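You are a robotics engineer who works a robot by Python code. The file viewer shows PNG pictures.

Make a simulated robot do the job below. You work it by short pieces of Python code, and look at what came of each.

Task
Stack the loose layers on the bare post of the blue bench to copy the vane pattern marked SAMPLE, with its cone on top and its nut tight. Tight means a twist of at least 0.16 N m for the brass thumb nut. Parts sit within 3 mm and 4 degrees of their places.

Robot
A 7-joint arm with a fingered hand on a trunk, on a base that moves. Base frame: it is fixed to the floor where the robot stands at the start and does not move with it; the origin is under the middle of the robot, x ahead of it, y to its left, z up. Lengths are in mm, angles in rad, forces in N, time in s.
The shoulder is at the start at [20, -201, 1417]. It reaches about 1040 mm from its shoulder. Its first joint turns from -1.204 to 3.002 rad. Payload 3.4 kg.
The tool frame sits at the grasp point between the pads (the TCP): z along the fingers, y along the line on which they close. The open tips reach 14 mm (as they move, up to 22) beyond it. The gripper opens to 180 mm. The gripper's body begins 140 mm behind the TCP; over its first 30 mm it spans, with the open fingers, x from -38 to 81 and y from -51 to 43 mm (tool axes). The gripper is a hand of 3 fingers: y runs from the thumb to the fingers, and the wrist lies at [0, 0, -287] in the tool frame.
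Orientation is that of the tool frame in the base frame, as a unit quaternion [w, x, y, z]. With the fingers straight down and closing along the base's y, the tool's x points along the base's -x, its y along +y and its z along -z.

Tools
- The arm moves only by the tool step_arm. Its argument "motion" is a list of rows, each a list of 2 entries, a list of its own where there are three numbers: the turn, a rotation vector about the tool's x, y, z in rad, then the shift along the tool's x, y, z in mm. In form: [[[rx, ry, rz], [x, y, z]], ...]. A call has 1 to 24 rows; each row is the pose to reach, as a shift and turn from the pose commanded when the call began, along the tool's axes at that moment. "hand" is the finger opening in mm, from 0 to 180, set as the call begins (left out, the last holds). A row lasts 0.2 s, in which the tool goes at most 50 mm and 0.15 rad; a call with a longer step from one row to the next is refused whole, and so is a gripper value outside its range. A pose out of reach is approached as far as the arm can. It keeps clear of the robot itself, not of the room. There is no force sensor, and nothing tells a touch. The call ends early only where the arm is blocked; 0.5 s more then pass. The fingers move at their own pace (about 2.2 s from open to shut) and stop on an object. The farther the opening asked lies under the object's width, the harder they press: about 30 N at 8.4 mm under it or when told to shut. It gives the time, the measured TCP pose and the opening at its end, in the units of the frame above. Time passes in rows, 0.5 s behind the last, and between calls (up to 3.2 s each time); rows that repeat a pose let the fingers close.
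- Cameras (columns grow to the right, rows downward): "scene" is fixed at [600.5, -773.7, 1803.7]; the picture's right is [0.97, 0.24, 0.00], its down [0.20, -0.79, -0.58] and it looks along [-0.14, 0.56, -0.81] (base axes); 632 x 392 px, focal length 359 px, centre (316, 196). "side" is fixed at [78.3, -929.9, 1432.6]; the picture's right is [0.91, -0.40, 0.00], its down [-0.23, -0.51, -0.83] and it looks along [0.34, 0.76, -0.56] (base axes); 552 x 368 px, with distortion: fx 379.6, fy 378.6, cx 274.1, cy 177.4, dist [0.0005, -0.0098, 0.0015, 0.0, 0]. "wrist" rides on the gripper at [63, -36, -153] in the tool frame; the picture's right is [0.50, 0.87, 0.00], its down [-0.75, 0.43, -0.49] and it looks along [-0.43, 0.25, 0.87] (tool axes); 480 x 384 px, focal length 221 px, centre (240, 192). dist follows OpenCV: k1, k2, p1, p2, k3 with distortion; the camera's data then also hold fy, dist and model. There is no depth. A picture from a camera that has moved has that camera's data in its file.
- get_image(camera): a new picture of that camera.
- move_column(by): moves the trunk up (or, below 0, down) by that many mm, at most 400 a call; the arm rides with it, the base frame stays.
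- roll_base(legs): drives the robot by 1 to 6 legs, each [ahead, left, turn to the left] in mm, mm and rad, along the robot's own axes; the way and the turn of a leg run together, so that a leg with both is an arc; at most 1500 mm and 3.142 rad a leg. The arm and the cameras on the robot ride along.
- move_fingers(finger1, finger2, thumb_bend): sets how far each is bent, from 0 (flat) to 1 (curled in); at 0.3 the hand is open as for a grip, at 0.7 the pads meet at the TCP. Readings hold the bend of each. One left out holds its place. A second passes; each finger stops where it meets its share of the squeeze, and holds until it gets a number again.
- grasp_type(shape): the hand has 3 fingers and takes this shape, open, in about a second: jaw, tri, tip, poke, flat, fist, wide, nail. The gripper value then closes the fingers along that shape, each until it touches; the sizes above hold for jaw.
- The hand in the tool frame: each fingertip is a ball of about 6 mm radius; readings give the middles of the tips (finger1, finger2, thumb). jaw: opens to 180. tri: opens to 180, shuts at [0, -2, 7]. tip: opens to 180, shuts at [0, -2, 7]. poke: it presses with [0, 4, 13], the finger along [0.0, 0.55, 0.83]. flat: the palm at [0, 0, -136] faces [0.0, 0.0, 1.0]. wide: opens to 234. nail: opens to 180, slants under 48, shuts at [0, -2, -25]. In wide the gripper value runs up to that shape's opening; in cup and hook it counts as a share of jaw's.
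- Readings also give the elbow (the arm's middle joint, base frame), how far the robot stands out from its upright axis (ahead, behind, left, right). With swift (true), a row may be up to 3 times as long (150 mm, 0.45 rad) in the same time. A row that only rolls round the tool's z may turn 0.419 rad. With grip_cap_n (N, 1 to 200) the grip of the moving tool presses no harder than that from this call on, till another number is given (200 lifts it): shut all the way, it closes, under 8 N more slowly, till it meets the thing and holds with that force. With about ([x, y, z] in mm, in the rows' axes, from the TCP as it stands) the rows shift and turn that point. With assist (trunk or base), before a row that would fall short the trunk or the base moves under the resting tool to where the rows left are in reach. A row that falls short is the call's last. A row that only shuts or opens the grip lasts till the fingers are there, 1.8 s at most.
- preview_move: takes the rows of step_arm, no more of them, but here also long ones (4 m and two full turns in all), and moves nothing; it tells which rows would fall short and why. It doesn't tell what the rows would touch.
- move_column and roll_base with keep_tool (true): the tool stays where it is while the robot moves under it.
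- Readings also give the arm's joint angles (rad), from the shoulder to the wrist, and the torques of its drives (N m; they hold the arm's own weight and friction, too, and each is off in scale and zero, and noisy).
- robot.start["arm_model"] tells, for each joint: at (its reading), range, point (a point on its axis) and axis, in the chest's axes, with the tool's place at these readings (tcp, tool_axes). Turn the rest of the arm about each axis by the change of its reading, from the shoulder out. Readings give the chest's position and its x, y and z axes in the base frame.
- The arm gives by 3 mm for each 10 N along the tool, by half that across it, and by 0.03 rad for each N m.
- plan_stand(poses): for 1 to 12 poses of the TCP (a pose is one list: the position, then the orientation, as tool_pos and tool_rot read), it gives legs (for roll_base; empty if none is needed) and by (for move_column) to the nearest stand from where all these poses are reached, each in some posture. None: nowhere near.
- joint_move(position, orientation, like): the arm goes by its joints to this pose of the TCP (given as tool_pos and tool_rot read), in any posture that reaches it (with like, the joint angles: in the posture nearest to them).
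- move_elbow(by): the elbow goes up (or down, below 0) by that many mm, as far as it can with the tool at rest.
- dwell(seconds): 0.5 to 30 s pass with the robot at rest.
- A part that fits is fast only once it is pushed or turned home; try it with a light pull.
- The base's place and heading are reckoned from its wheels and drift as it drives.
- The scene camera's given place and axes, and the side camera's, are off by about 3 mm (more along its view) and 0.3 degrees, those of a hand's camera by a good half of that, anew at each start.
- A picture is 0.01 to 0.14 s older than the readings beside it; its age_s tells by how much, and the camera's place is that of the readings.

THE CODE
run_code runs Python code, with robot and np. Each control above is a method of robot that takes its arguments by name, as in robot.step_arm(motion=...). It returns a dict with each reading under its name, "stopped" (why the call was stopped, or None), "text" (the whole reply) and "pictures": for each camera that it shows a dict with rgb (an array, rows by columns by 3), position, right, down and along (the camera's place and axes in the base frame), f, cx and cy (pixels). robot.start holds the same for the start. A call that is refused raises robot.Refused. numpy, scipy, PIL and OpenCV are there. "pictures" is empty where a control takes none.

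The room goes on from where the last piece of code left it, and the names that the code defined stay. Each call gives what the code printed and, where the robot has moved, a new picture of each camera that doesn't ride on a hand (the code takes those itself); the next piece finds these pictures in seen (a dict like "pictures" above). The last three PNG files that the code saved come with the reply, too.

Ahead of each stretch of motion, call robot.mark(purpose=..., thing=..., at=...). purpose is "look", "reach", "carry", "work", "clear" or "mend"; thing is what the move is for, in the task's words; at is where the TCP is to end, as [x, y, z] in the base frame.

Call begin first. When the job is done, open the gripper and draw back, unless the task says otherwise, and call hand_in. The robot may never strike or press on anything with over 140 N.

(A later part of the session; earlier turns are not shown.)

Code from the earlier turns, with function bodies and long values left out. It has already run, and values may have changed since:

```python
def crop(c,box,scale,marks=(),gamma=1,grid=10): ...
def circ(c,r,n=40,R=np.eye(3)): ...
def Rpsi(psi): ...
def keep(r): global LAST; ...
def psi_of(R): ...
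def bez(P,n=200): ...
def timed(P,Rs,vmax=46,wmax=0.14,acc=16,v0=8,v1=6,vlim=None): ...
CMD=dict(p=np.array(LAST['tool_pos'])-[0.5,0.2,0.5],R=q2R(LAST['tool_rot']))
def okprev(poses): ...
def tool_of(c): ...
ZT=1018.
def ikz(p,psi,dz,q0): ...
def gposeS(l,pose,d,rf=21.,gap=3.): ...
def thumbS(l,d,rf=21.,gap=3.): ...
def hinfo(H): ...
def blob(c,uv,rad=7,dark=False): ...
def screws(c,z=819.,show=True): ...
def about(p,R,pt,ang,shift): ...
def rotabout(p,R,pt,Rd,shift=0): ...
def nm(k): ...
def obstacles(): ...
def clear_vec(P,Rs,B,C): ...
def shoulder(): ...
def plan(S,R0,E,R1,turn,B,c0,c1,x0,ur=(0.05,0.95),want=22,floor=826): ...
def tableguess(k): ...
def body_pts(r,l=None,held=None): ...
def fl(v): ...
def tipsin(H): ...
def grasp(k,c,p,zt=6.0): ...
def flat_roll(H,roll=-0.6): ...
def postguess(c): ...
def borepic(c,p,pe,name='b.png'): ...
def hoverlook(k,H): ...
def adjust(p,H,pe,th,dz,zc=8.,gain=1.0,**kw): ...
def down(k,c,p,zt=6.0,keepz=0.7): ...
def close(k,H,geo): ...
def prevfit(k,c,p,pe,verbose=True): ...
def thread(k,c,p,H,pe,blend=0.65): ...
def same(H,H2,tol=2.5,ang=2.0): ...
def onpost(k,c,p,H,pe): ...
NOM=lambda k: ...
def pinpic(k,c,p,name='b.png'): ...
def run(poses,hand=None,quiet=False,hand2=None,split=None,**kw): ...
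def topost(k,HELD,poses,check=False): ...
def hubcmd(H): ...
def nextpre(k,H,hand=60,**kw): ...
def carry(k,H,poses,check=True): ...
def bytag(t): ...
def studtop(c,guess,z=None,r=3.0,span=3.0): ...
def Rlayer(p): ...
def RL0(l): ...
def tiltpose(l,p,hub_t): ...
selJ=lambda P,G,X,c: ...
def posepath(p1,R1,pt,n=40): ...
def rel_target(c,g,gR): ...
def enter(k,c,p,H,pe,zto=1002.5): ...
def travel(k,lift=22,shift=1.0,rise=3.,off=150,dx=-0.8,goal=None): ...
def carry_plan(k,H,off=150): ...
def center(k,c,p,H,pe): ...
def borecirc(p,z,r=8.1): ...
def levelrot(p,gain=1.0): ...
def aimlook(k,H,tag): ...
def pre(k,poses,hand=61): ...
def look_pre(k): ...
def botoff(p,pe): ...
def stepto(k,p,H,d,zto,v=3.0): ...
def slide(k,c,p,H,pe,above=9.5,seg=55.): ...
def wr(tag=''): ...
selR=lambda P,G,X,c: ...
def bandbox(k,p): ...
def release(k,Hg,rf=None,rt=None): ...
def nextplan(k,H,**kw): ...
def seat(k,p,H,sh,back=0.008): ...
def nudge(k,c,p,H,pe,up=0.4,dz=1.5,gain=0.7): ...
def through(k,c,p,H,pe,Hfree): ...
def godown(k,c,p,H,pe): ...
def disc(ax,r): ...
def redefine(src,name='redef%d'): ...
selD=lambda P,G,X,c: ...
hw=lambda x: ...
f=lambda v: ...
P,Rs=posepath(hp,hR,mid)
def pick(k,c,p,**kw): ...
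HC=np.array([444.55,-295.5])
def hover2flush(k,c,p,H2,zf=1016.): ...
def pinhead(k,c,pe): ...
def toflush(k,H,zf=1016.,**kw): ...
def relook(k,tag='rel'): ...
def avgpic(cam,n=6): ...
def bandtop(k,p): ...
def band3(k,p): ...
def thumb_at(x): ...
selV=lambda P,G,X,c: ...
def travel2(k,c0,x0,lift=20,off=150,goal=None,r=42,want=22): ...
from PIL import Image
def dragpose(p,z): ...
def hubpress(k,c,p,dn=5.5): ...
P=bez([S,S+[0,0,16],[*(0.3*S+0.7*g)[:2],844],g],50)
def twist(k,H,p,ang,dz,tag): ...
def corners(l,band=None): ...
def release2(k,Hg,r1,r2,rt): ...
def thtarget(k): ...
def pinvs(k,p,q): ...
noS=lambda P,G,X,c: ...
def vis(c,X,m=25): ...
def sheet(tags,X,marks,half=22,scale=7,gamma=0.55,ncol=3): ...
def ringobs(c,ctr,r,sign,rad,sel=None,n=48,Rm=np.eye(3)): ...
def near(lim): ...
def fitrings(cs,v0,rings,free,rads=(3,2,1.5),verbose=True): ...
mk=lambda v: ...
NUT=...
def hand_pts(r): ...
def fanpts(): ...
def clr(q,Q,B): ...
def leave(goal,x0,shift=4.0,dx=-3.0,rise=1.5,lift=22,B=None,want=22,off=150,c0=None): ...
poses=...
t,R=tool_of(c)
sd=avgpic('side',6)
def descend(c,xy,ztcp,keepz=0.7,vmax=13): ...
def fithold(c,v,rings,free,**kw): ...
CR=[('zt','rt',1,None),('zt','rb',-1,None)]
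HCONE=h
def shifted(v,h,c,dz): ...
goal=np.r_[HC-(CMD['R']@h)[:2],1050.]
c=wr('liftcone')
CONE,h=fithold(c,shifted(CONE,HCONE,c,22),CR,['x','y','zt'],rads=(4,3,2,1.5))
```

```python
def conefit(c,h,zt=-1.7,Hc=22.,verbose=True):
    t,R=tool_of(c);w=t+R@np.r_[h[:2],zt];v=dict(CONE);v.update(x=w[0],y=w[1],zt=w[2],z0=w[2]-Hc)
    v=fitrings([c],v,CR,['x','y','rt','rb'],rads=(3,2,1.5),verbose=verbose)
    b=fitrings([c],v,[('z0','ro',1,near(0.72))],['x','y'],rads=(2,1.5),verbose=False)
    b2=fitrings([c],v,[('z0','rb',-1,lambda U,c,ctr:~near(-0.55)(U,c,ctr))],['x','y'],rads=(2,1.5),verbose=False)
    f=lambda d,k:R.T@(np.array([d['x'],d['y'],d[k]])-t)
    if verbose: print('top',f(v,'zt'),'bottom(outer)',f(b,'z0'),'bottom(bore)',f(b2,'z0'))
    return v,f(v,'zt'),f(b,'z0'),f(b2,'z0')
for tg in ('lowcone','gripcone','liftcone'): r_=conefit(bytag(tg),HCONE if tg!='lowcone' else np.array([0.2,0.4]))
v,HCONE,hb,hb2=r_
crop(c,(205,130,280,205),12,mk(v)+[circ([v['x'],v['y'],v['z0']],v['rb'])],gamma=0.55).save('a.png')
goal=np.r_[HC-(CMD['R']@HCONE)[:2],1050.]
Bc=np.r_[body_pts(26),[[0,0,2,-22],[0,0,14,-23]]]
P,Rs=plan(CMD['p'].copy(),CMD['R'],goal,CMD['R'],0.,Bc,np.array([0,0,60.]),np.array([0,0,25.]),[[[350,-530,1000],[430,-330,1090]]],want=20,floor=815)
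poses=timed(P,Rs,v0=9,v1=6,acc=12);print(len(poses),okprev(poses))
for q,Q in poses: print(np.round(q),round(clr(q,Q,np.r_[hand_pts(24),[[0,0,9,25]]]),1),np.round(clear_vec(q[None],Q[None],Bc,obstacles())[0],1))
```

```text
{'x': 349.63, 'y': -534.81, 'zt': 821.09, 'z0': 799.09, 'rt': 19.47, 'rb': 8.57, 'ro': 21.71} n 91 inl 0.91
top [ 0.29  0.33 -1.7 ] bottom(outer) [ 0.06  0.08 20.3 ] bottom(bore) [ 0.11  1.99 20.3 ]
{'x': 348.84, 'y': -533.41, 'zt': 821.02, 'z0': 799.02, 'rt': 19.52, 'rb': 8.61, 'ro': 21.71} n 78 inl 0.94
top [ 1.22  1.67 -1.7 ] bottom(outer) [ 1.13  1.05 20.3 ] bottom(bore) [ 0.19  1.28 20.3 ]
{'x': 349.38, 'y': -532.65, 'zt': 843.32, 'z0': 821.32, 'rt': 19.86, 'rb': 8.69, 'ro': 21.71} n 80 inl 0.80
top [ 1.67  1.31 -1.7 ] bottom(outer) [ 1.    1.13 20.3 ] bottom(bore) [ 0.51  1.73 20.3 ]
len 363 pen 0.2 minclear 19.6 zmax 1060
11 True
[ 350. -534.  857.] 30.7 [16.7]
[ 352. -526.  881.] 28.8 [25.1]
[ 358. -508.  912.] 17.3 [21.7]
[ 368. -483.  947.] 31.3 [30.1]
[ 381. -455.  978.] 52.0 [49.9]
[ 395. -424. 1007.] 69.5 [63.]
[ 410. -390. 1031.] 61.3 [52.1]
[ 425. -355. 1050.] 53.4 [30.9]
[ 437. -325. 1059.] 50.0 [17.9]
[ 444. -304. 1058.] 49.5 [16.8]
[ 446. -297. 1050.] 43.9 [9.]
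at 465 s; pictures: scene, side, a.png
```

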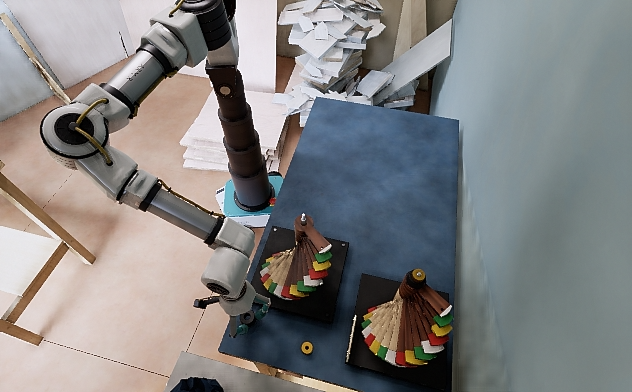

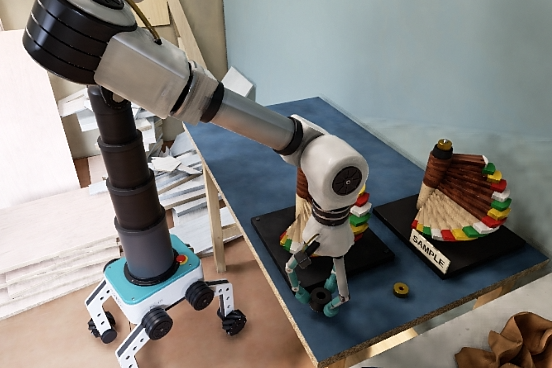

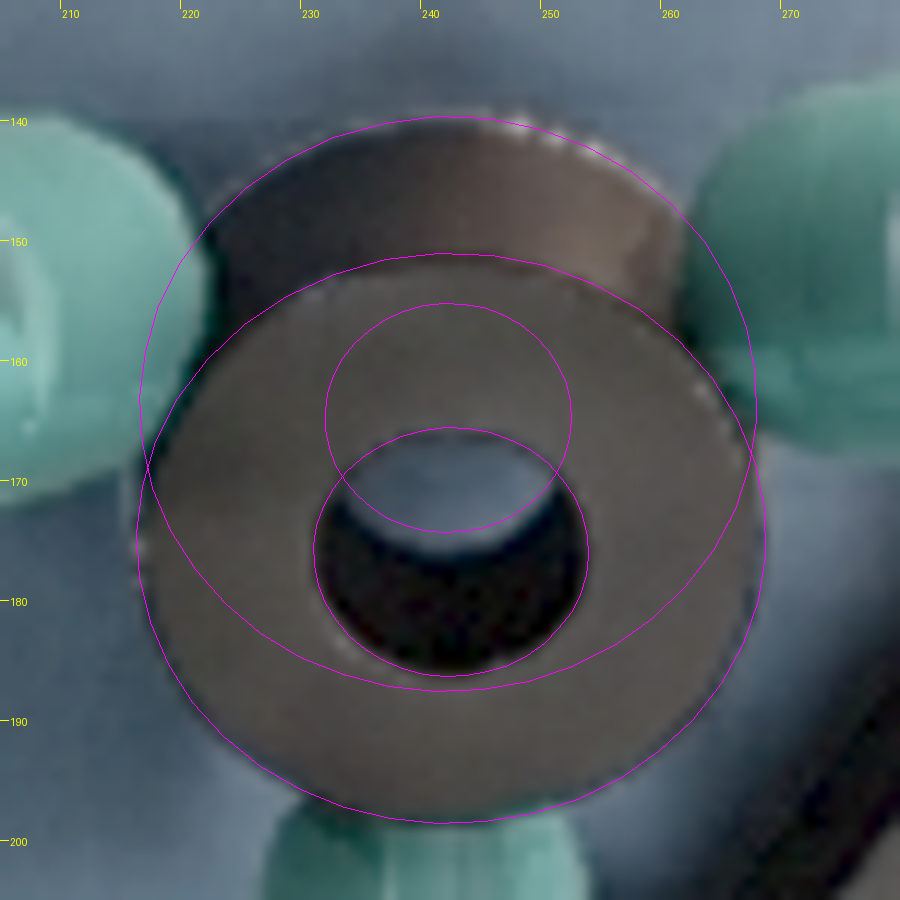

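```python
run(poses)
c=wr('hovercone');v,h,hb,hb2=conefit(c,HCONE);print(tool_of(c)[0]-CMD['p'],LAST['elbow'])
ST2=np.array([445.0,-295.2])
crop(c,(200,115,285,205),11,mk(v)[:2]+[circ([*ST2,ZT],3),circ([*ST2,995],7.75),circ([*ST2,978.5],26)],gamma=0.6).save('a.png')
sd=avgpic('side',6);crop(sd,(280,115,350,195),12,[],gamma=0.7).save('c.png')
```

```text
t 468.0 pos [ 445.8 -293.3 1047.3] err [-0.42  3.51 -2.7 ] psi 180.0 roterr(deg) [-0.11  0.    0.  ] w 38.3
   tips [[21.5, 13.3, 6.5], [-21.4, 11.5, 6.5], [0.1, -23.0, 5.8]] q [1.52, 2.096, -1.639, 2.433, 1.494, -1.48, -0.901] tq [-1.9, 2.27, 8.32, 0.45, -0.94, 0.06, -0.09]
{'x': 445.3, 'y': -291.68, 'zt': 1050.49, 'z0': 1028.49, 'rt': 19.71, 'rb': 8.41, 'ro': 21.71} n 79 inl 0.81
top [ 1.23  1.76 -1.7 ] bottom(outer) [ 0.87  1.9  20.3 ] bottom(bore) [-0.58  1.88 20.3 ]
[ 0.31  3.37 -1.2 ] [103.3, -427.3, 1375.3]
at 468 s; pictures: scene, side, a.png, c.png
```

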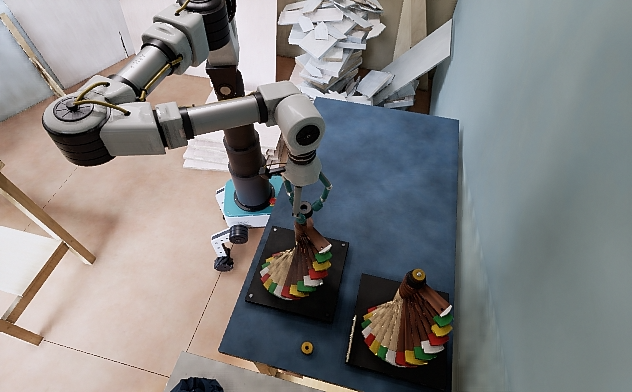

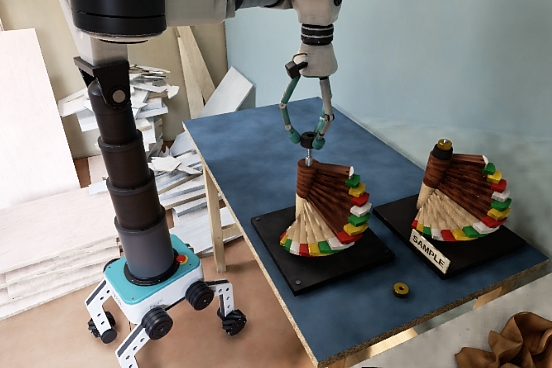

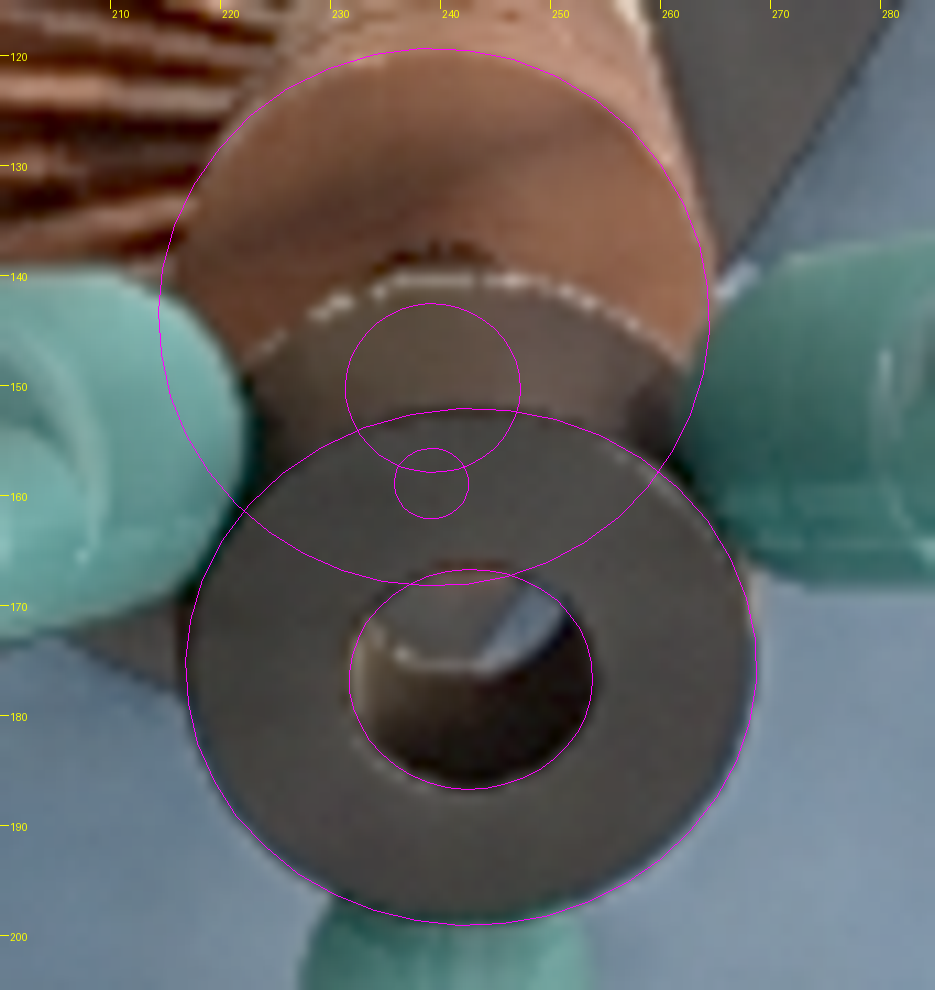

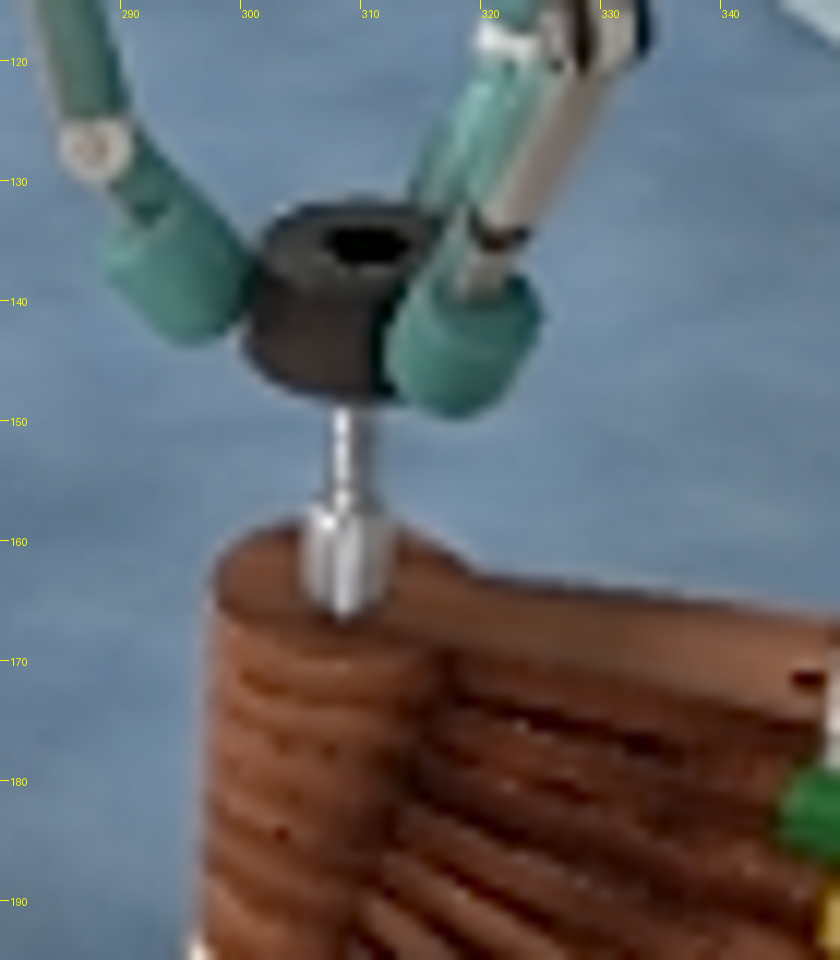

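```python
def lower(d,dz,zc=7.,vmax=10,v1=3):
    S=CMD['p'].copy();zc=min(zc,0.8*dz);z=np.r_[np.linspace(0,zc,20),np.linspace(zc,dz,60)[1:]];u=np.clip(z/zc,0,1)
    P=S+u[:,None]*np.r_[d,0]-z[:,None]*np.array([0,0,1.])
    run(timed(P,[CMD['R']]*len(P),vmax=vmax,acc=4,v0=4,v1=v1),quiet=True)
def conelook(tag):
    c=wr(tag);v,h,hb,hb2=conefit(c,HCONE)
    ps,rr,ref=studtop(c,np.array([v['x'],v['y']]),span=3.5)
    print('z top %.1f'%v['zt'],'stud',ps,'r %.2f'%rr,'top->stud',ps-[v['x'],v['y']],'err',tool_of(c)[0]-CMD['p'],LAST['joint torques'])
    crop(c,(210,135,275,200),14,mk(v)[:2]+[circ([*ps,ZT],3),circ([*ps,978.5],26)],gamma=0.6).save('a.png')
    sd=avgpic('side',6);crop(sd,(280,115,350,195),12,[],gamma=0.7).save('c.png')
    return c,v,h,ps
HCONE=h
lower(np.array([-0.3,-2.9]),29.5)
c,v,h,ps=conelook('flushcone')
```

```text
{'x': 445.67, 'y': -298.28, 'zt': 1021.08, 'z0': 999.08, 'rt': 19.57, 'rb': 8.56, 'ro': 21.71} n 77 inl 0.69
top [ 1.26  1.43 -1.7 ] bottom(outer) [ 0.6   1.68 20.3 ] bottom(bore) [ 0.9  1.6 20.3]
z top 1021.1 stud [ 445.68 -294.56] r 2.75 top->stud [0.   3.72] err [ 1.02 -0.01 -1.11] [-0.62, 2.41, 8.48, 0.74, -0.81, -0.1, -0.09]
at 470 s; pictures: scene, side, a.png, c.png
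```

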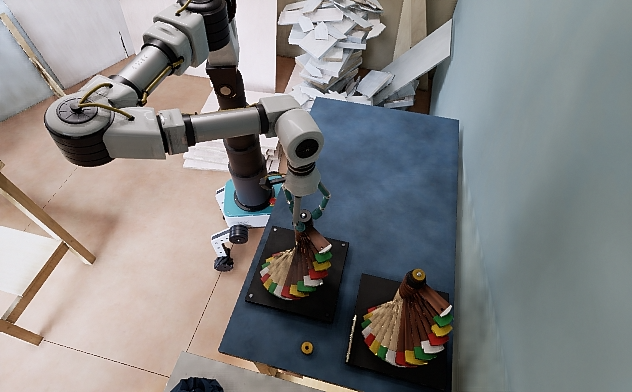

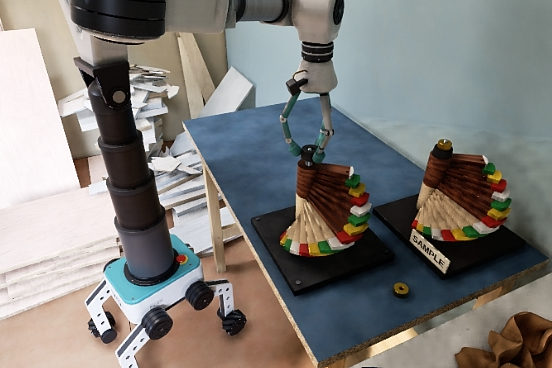

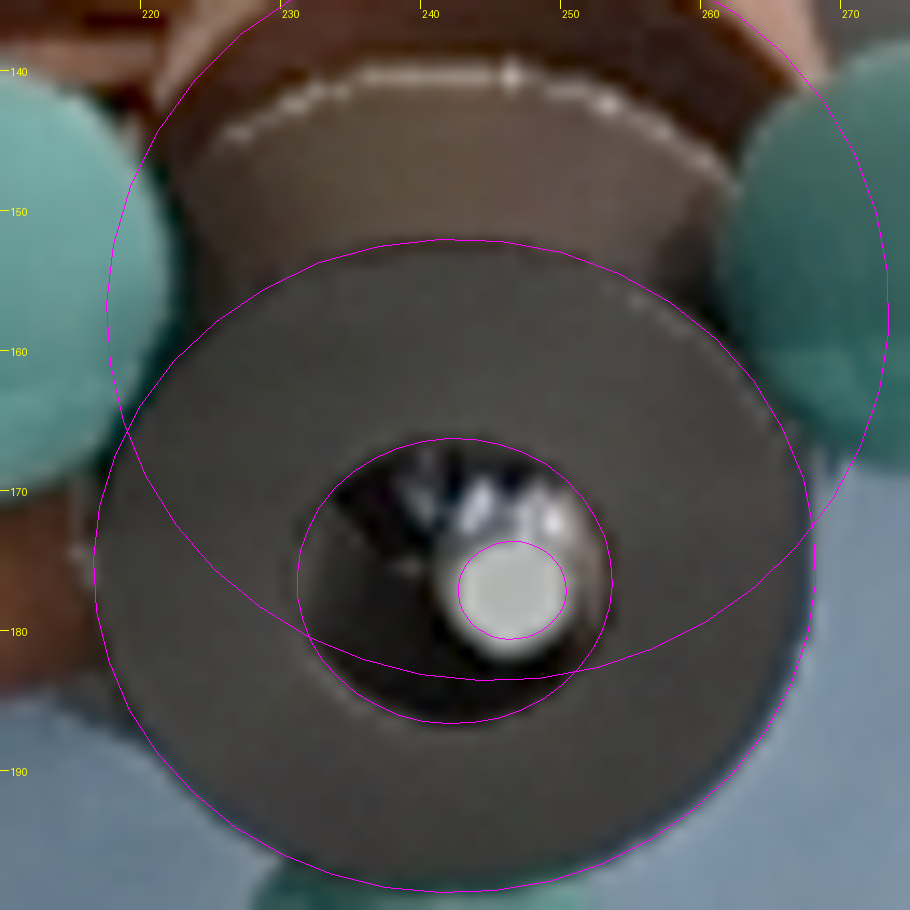

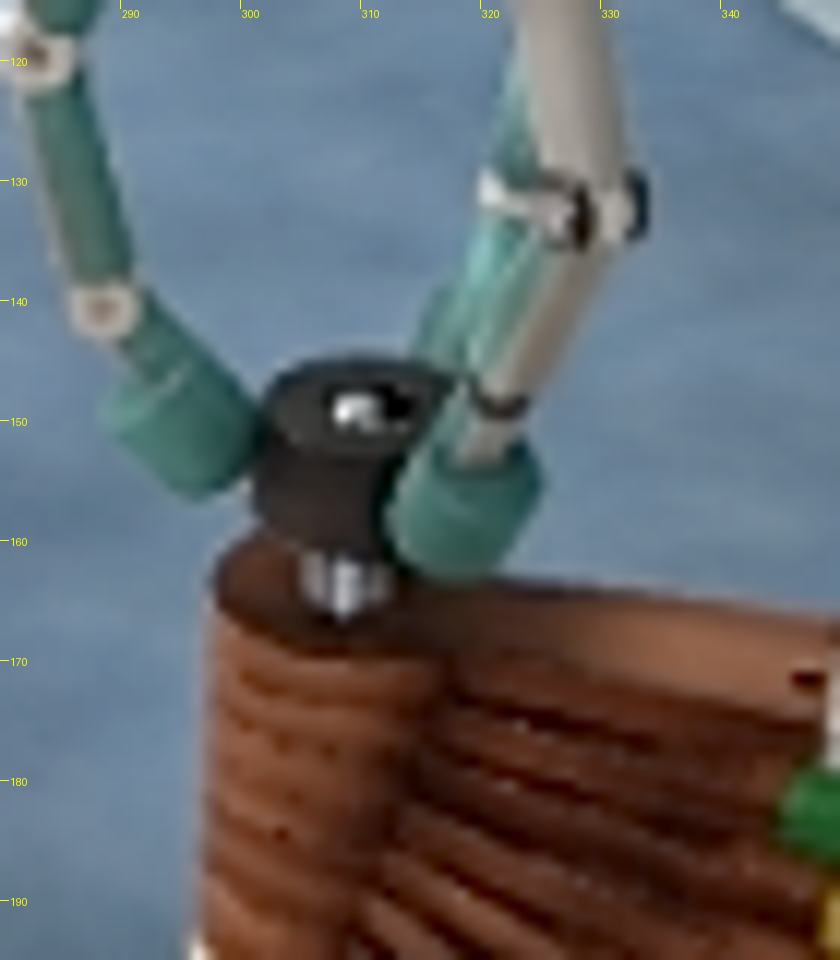

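```python
run([(CMD['p']+np.array([-0.3,2.9,-1.5])*u,CMD['R']) for u in (0.55,1)],quiet=True)
c,v,h,ps=conelook('centcone')
```

```text
{'x': 444.66, 'y': -295.55, 'zt': 1019.1, 'z0': 997.1, 'rt': 19.61, 'rb': 8.7, 'ro': 21.71} n 78 inl 0.73
top [ 1.38  1.68 -1.7 ] bottom(outer) [ 0.72  1.9  20.3 ] bottom(bore) [ 3.21  1.64 20.3 ]
z top 1019.1 stud [ 444.7  -295.56] r 2.91 top->stud [ 0.04 -0.01] err [ 0.42 -0.42 -1.59] [-1.52, 1.76, 8.45, 0.52, -0.85, 0.01, 0.01]
at 471 s; pictures: scene, side, a.png, c.png
```

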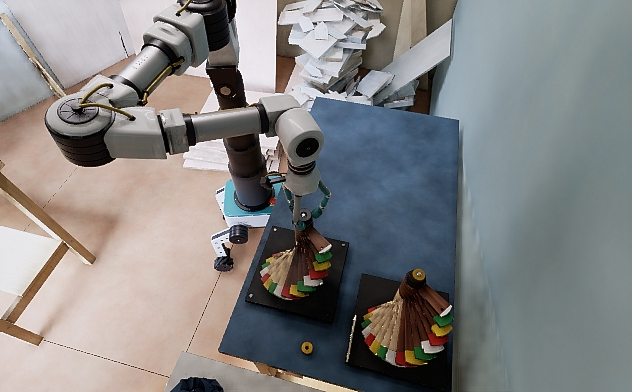

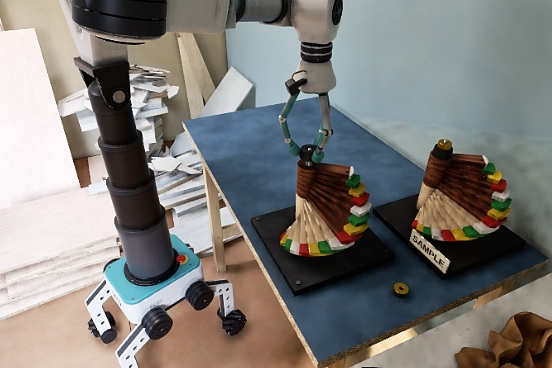

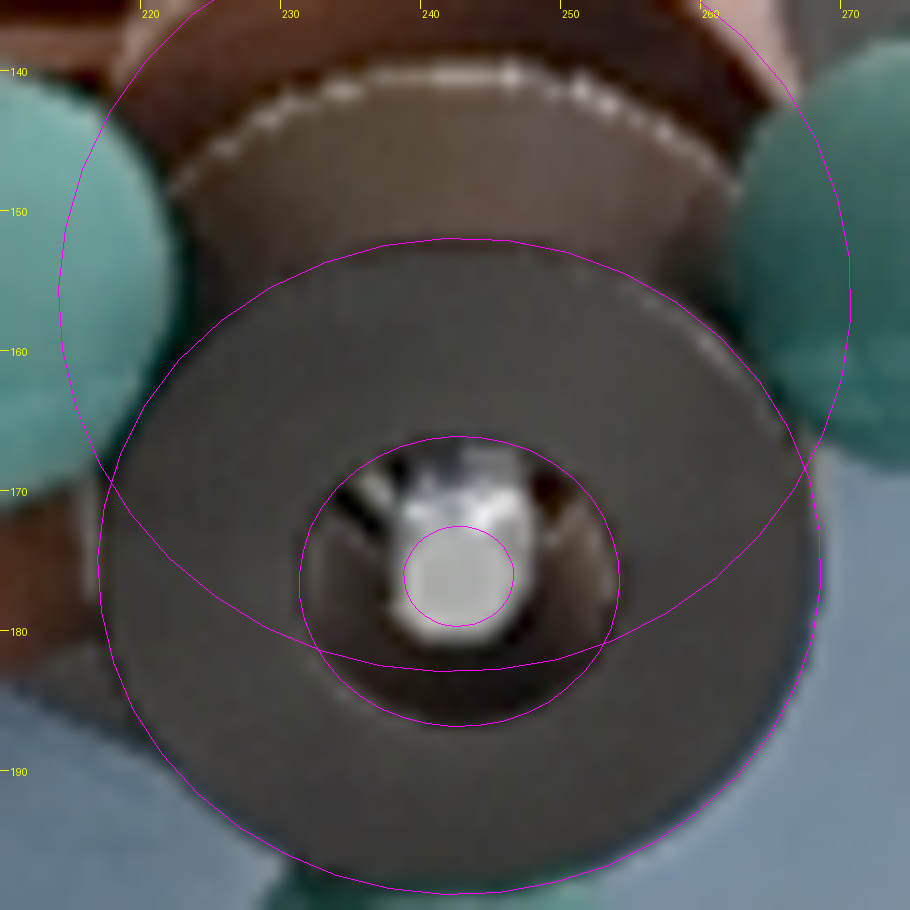

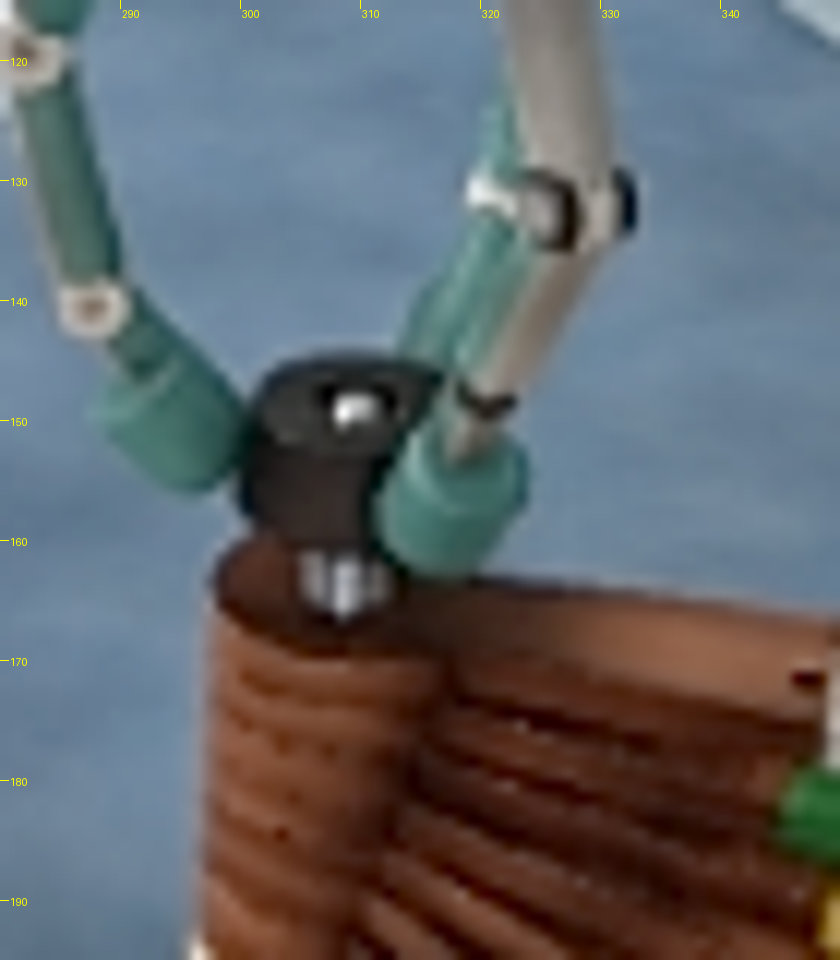

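```python
lower(np.array([-0.15,0.0]),7.5,zc=1.5,vmax=3,v1=2.5)
c=wr('probecone');v,h,hb,hb2=conefit(c,HCONE);print(v['zt'],tool_of(c)[0]-CMD['p'],LAST['joint torques'],LAST['fingertips'])
crop(c,(210,135,275,200),14,mk(v)[:2],gamma=0.6).save('a.png')
sd=avgpic('side',6);crop(sd,(280,115,350,195),12,[],gamma=0.7).save('c.png')
```

```text
{'x': 444.79, 'y': -293.71, 'zt': 1012.68, 'z0': 990.68, 'rt': 19.53, 'rb': 8.59, 'ro': 21.71} n 78 inl 0.53
top [ 1.17  1.77 -1.7 ] bottom(outer) [ 2.01  2.68 20.3 ] bottom(bore) [-0.3   1.95 20.3 ]
1012.6808403009308 [ 0.48  1.33 -0.52] [-1.81, 1.41, 8.19, 0.63, -0.83, 0.11, -0.04] [[22.7, 13.5, 5.5], [-19.5, 12.9, 6.4], [-0.7, -21.9, 6.0]]
at 472 s; pictures: scene, side, a.png, c.png
```

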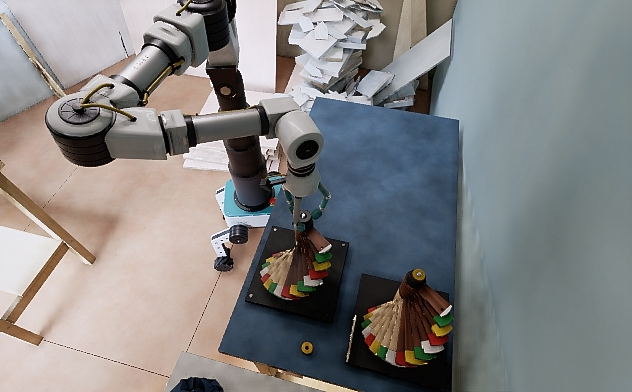

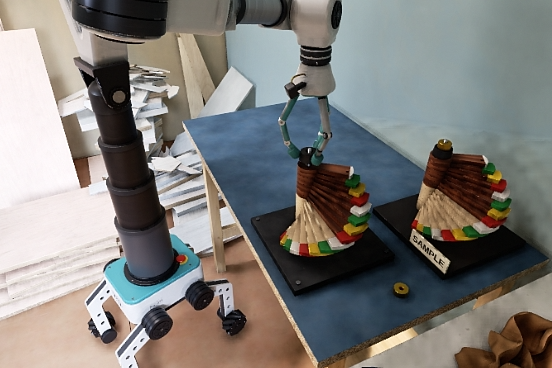

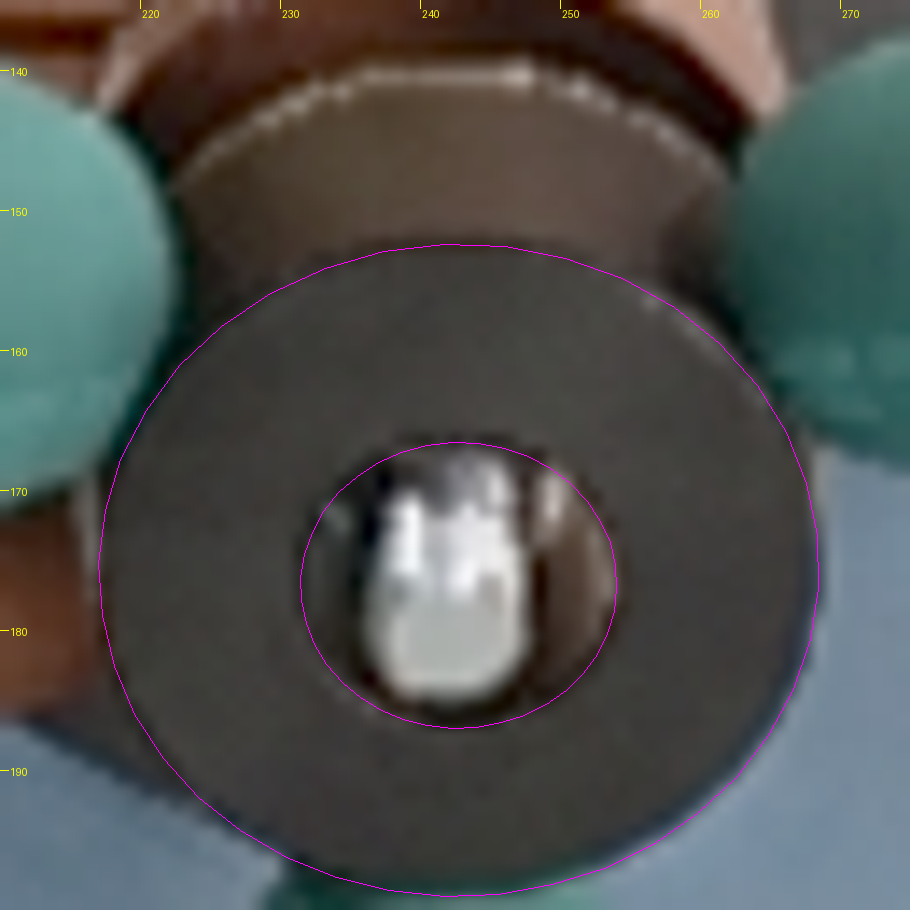

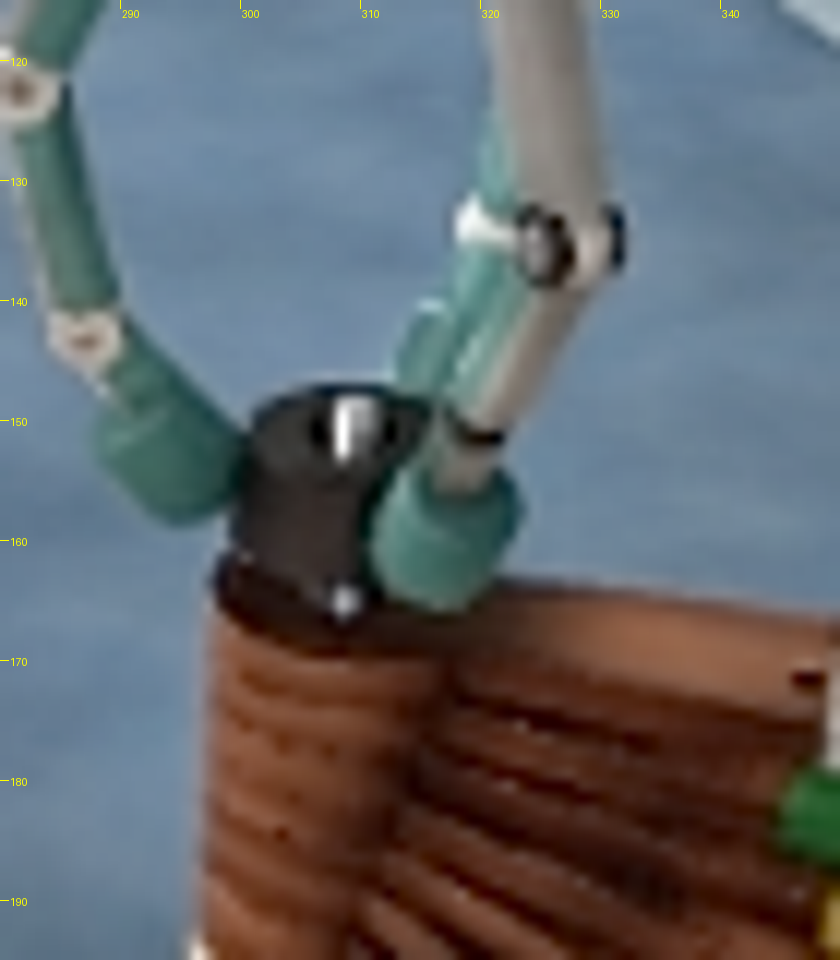

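```python
lower(np.array([0.15,-0.3]),12.4,zc=2,vmax=5,v1=2)
c=wr('seatcone');v,h,hb,hb2=conefit(c,HCONE);print(v['zt'],tool_of(c)[0]-CMD['p'],LAST['joint torques'],LAST['fingertips'])
crop(c,(210,135,275,200),14,mk(v)[:2],gamma=0.6).save('a.png')
sd=avgpic('side',6);crop(sd,(285,135,385,230),10,[],gamma=0.7).save('c.png')
Image.fromarray(c['rgb']).resize((1200,960),Image.LANCZOS).save('b.png')
```

```text
{'x': 444.2, 'y': -294.17, 'zt': 1000.12, 'z0': 978.12, 'rt': 19.42, 'rb': 7.86, 'ro': 21.71} n 76 inl 0.64
top [ 1.74  1.95 -1.7 ] bottom(outer) [ 0.76  1.69 20.3 ] bottom(bore) [ 0.24  1.72 20.3 ]
1000.1199485626737 [ 0.32  0.99 -0.67] [-1.7, 2.02, 9.01, 0.5, -0.78, 0.0, -0.06] [[22.7, 13.5, 5.5], [-19.5, 12.9, 6.4], [-0.7, -21.9, 6.0]]
at 473 s; pictures: scene, side, a.png, c.png, b.png
```

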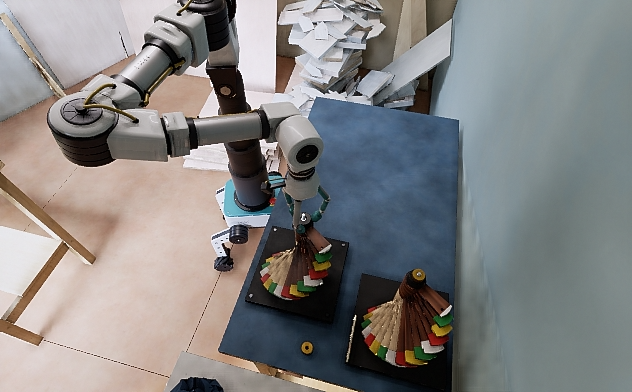

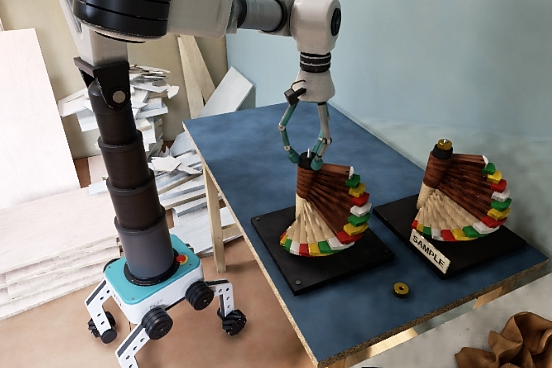

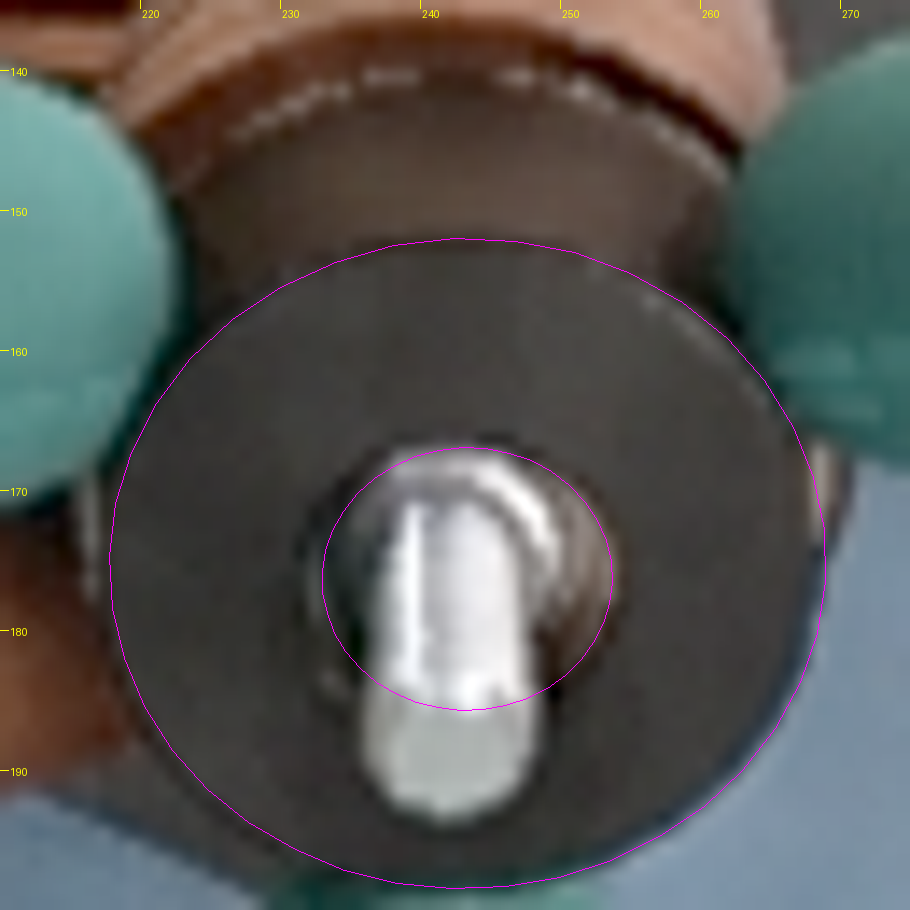

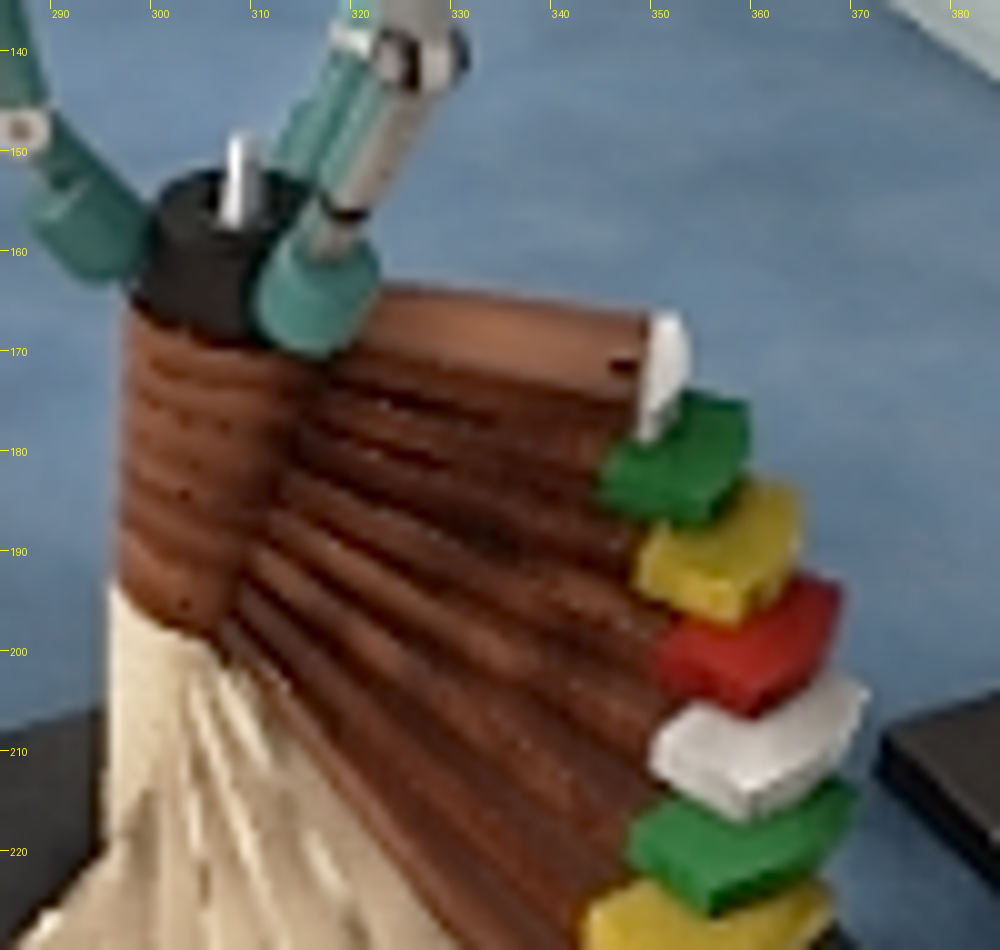

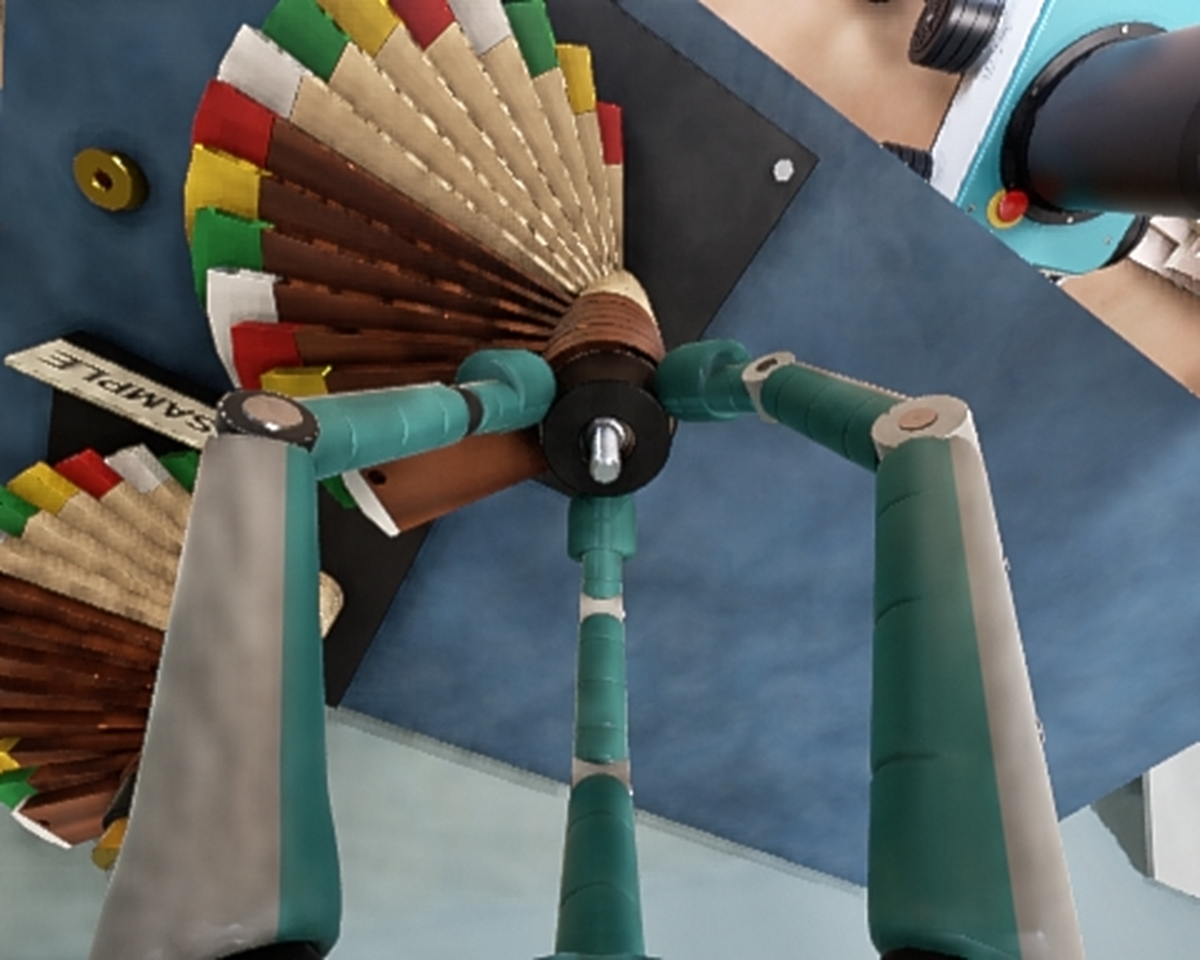

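```python
robot.mark(purpose='clear',thing='cone',at=fl(CMD['p']))
run([(CMD['p'].copy(),CMD['R'])],hand=50)
c=wr('relcone')
ps,rr,ref=studtop(c,np.array([444.7,-294.8]),span=3.0);print('stud',ps,rr)
v=dict(CONE);v.update(x=444.4,y=-294.6,zt=999.5,z0=978)
v=fitrings([c],v,[('zt','rt',1,None)],['x','y','zt'],rads=(3,2,1.5))
crop(c,(205,130,280,205),12,mk(v)+[circ([*ps,ZT],3)],gamma=0.6).save('a.png')
sd=avgpic('side',6);crop(sd,(285,135,385,230),10,[],gamma=0.7).save('c.png')
g=np.array([NUT['x'],NUT['y'],848.]);gR=Rpsi(np.radians(250))
poses=travel2(0,[5,-15,22.],[[[480,-420,1070],[520,-570,980]]],lift=42,goal=(g,gR),r=32)
print(len(poses),okprev(poses))
for q,Q in poses: print(np.round(q),round(np.degrees(psi_of(Q)),1),round(clr(q,Q,hand_pts(32)),1),np.round(clear_vec(q[None],Q[None],body_pts(32),obstacles())[0],1))
```

```text
t 474.5 pos [ 445.9 -296.   998.9] err [ 0.28  1.11 -0.2 ] psi -179.89 roterr(deg) [-0.11  0.    0.11] w 50.6
   tips [[27.3, 16.3, 6.9], [-26.5, 16.4, 7.1], [-0.3, -31.1, 7.0]] q [1.475, 2.077, -1.775, 2.409, 1.377, -1.344, -0.89] tq [-1.51, 2.74, 8.54, 0.76, -0.84, -0.04, -0.01]
stud [ 445.36 -294.3 ] 2.8295493668599856
{'x': 444.96, 'y': -295.06, 'zt': 999.15, 'z0': 978.0, 'rt': 19.5, 'rb': 8.6, 'ro': 21.71} n 44 inl 0.64
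len 378 pen 0.0 minclear 20.6 zmax 1048
turn 70.00000000000003
14 True
[ 446. -297. 1012.] 180.0 24.3 [-23.]
[ 446. -297. 1039.] 180.0 48.7 [3.5]
[ 456. -332. 1048.] -180.0 55.3 [14.9]
[ 467. -373. 1039.] -175.1 47.3 [40.7]
[ 475. -403. 1029.] -167.1 37.4 [31.]
[ 483. -431. 1017.] -159.2 35.3 [30.2]
[ 490. -458. 1002.] -151.2 32.8 [27.8]
[ 497. -484.  986.] -143.3 29.7 [24.3]
[ 504. -508.  966.] -135.3 28.4 [22.2]
[ 510. -530.  944.] -127.4 27.2 [25.2]
[ 515. -548.  919.] -119.4 30.8 [32.7]
[ 519. -560.  889.] -112.3 37.6 [31.]
[ 521. -564.  862.] -110.0 34.4 [27.7]
[ 521. -565.  848.] -110.0 33.8 [14.3]
at 475 s; pictures: scene, side, a.png, c.png
```

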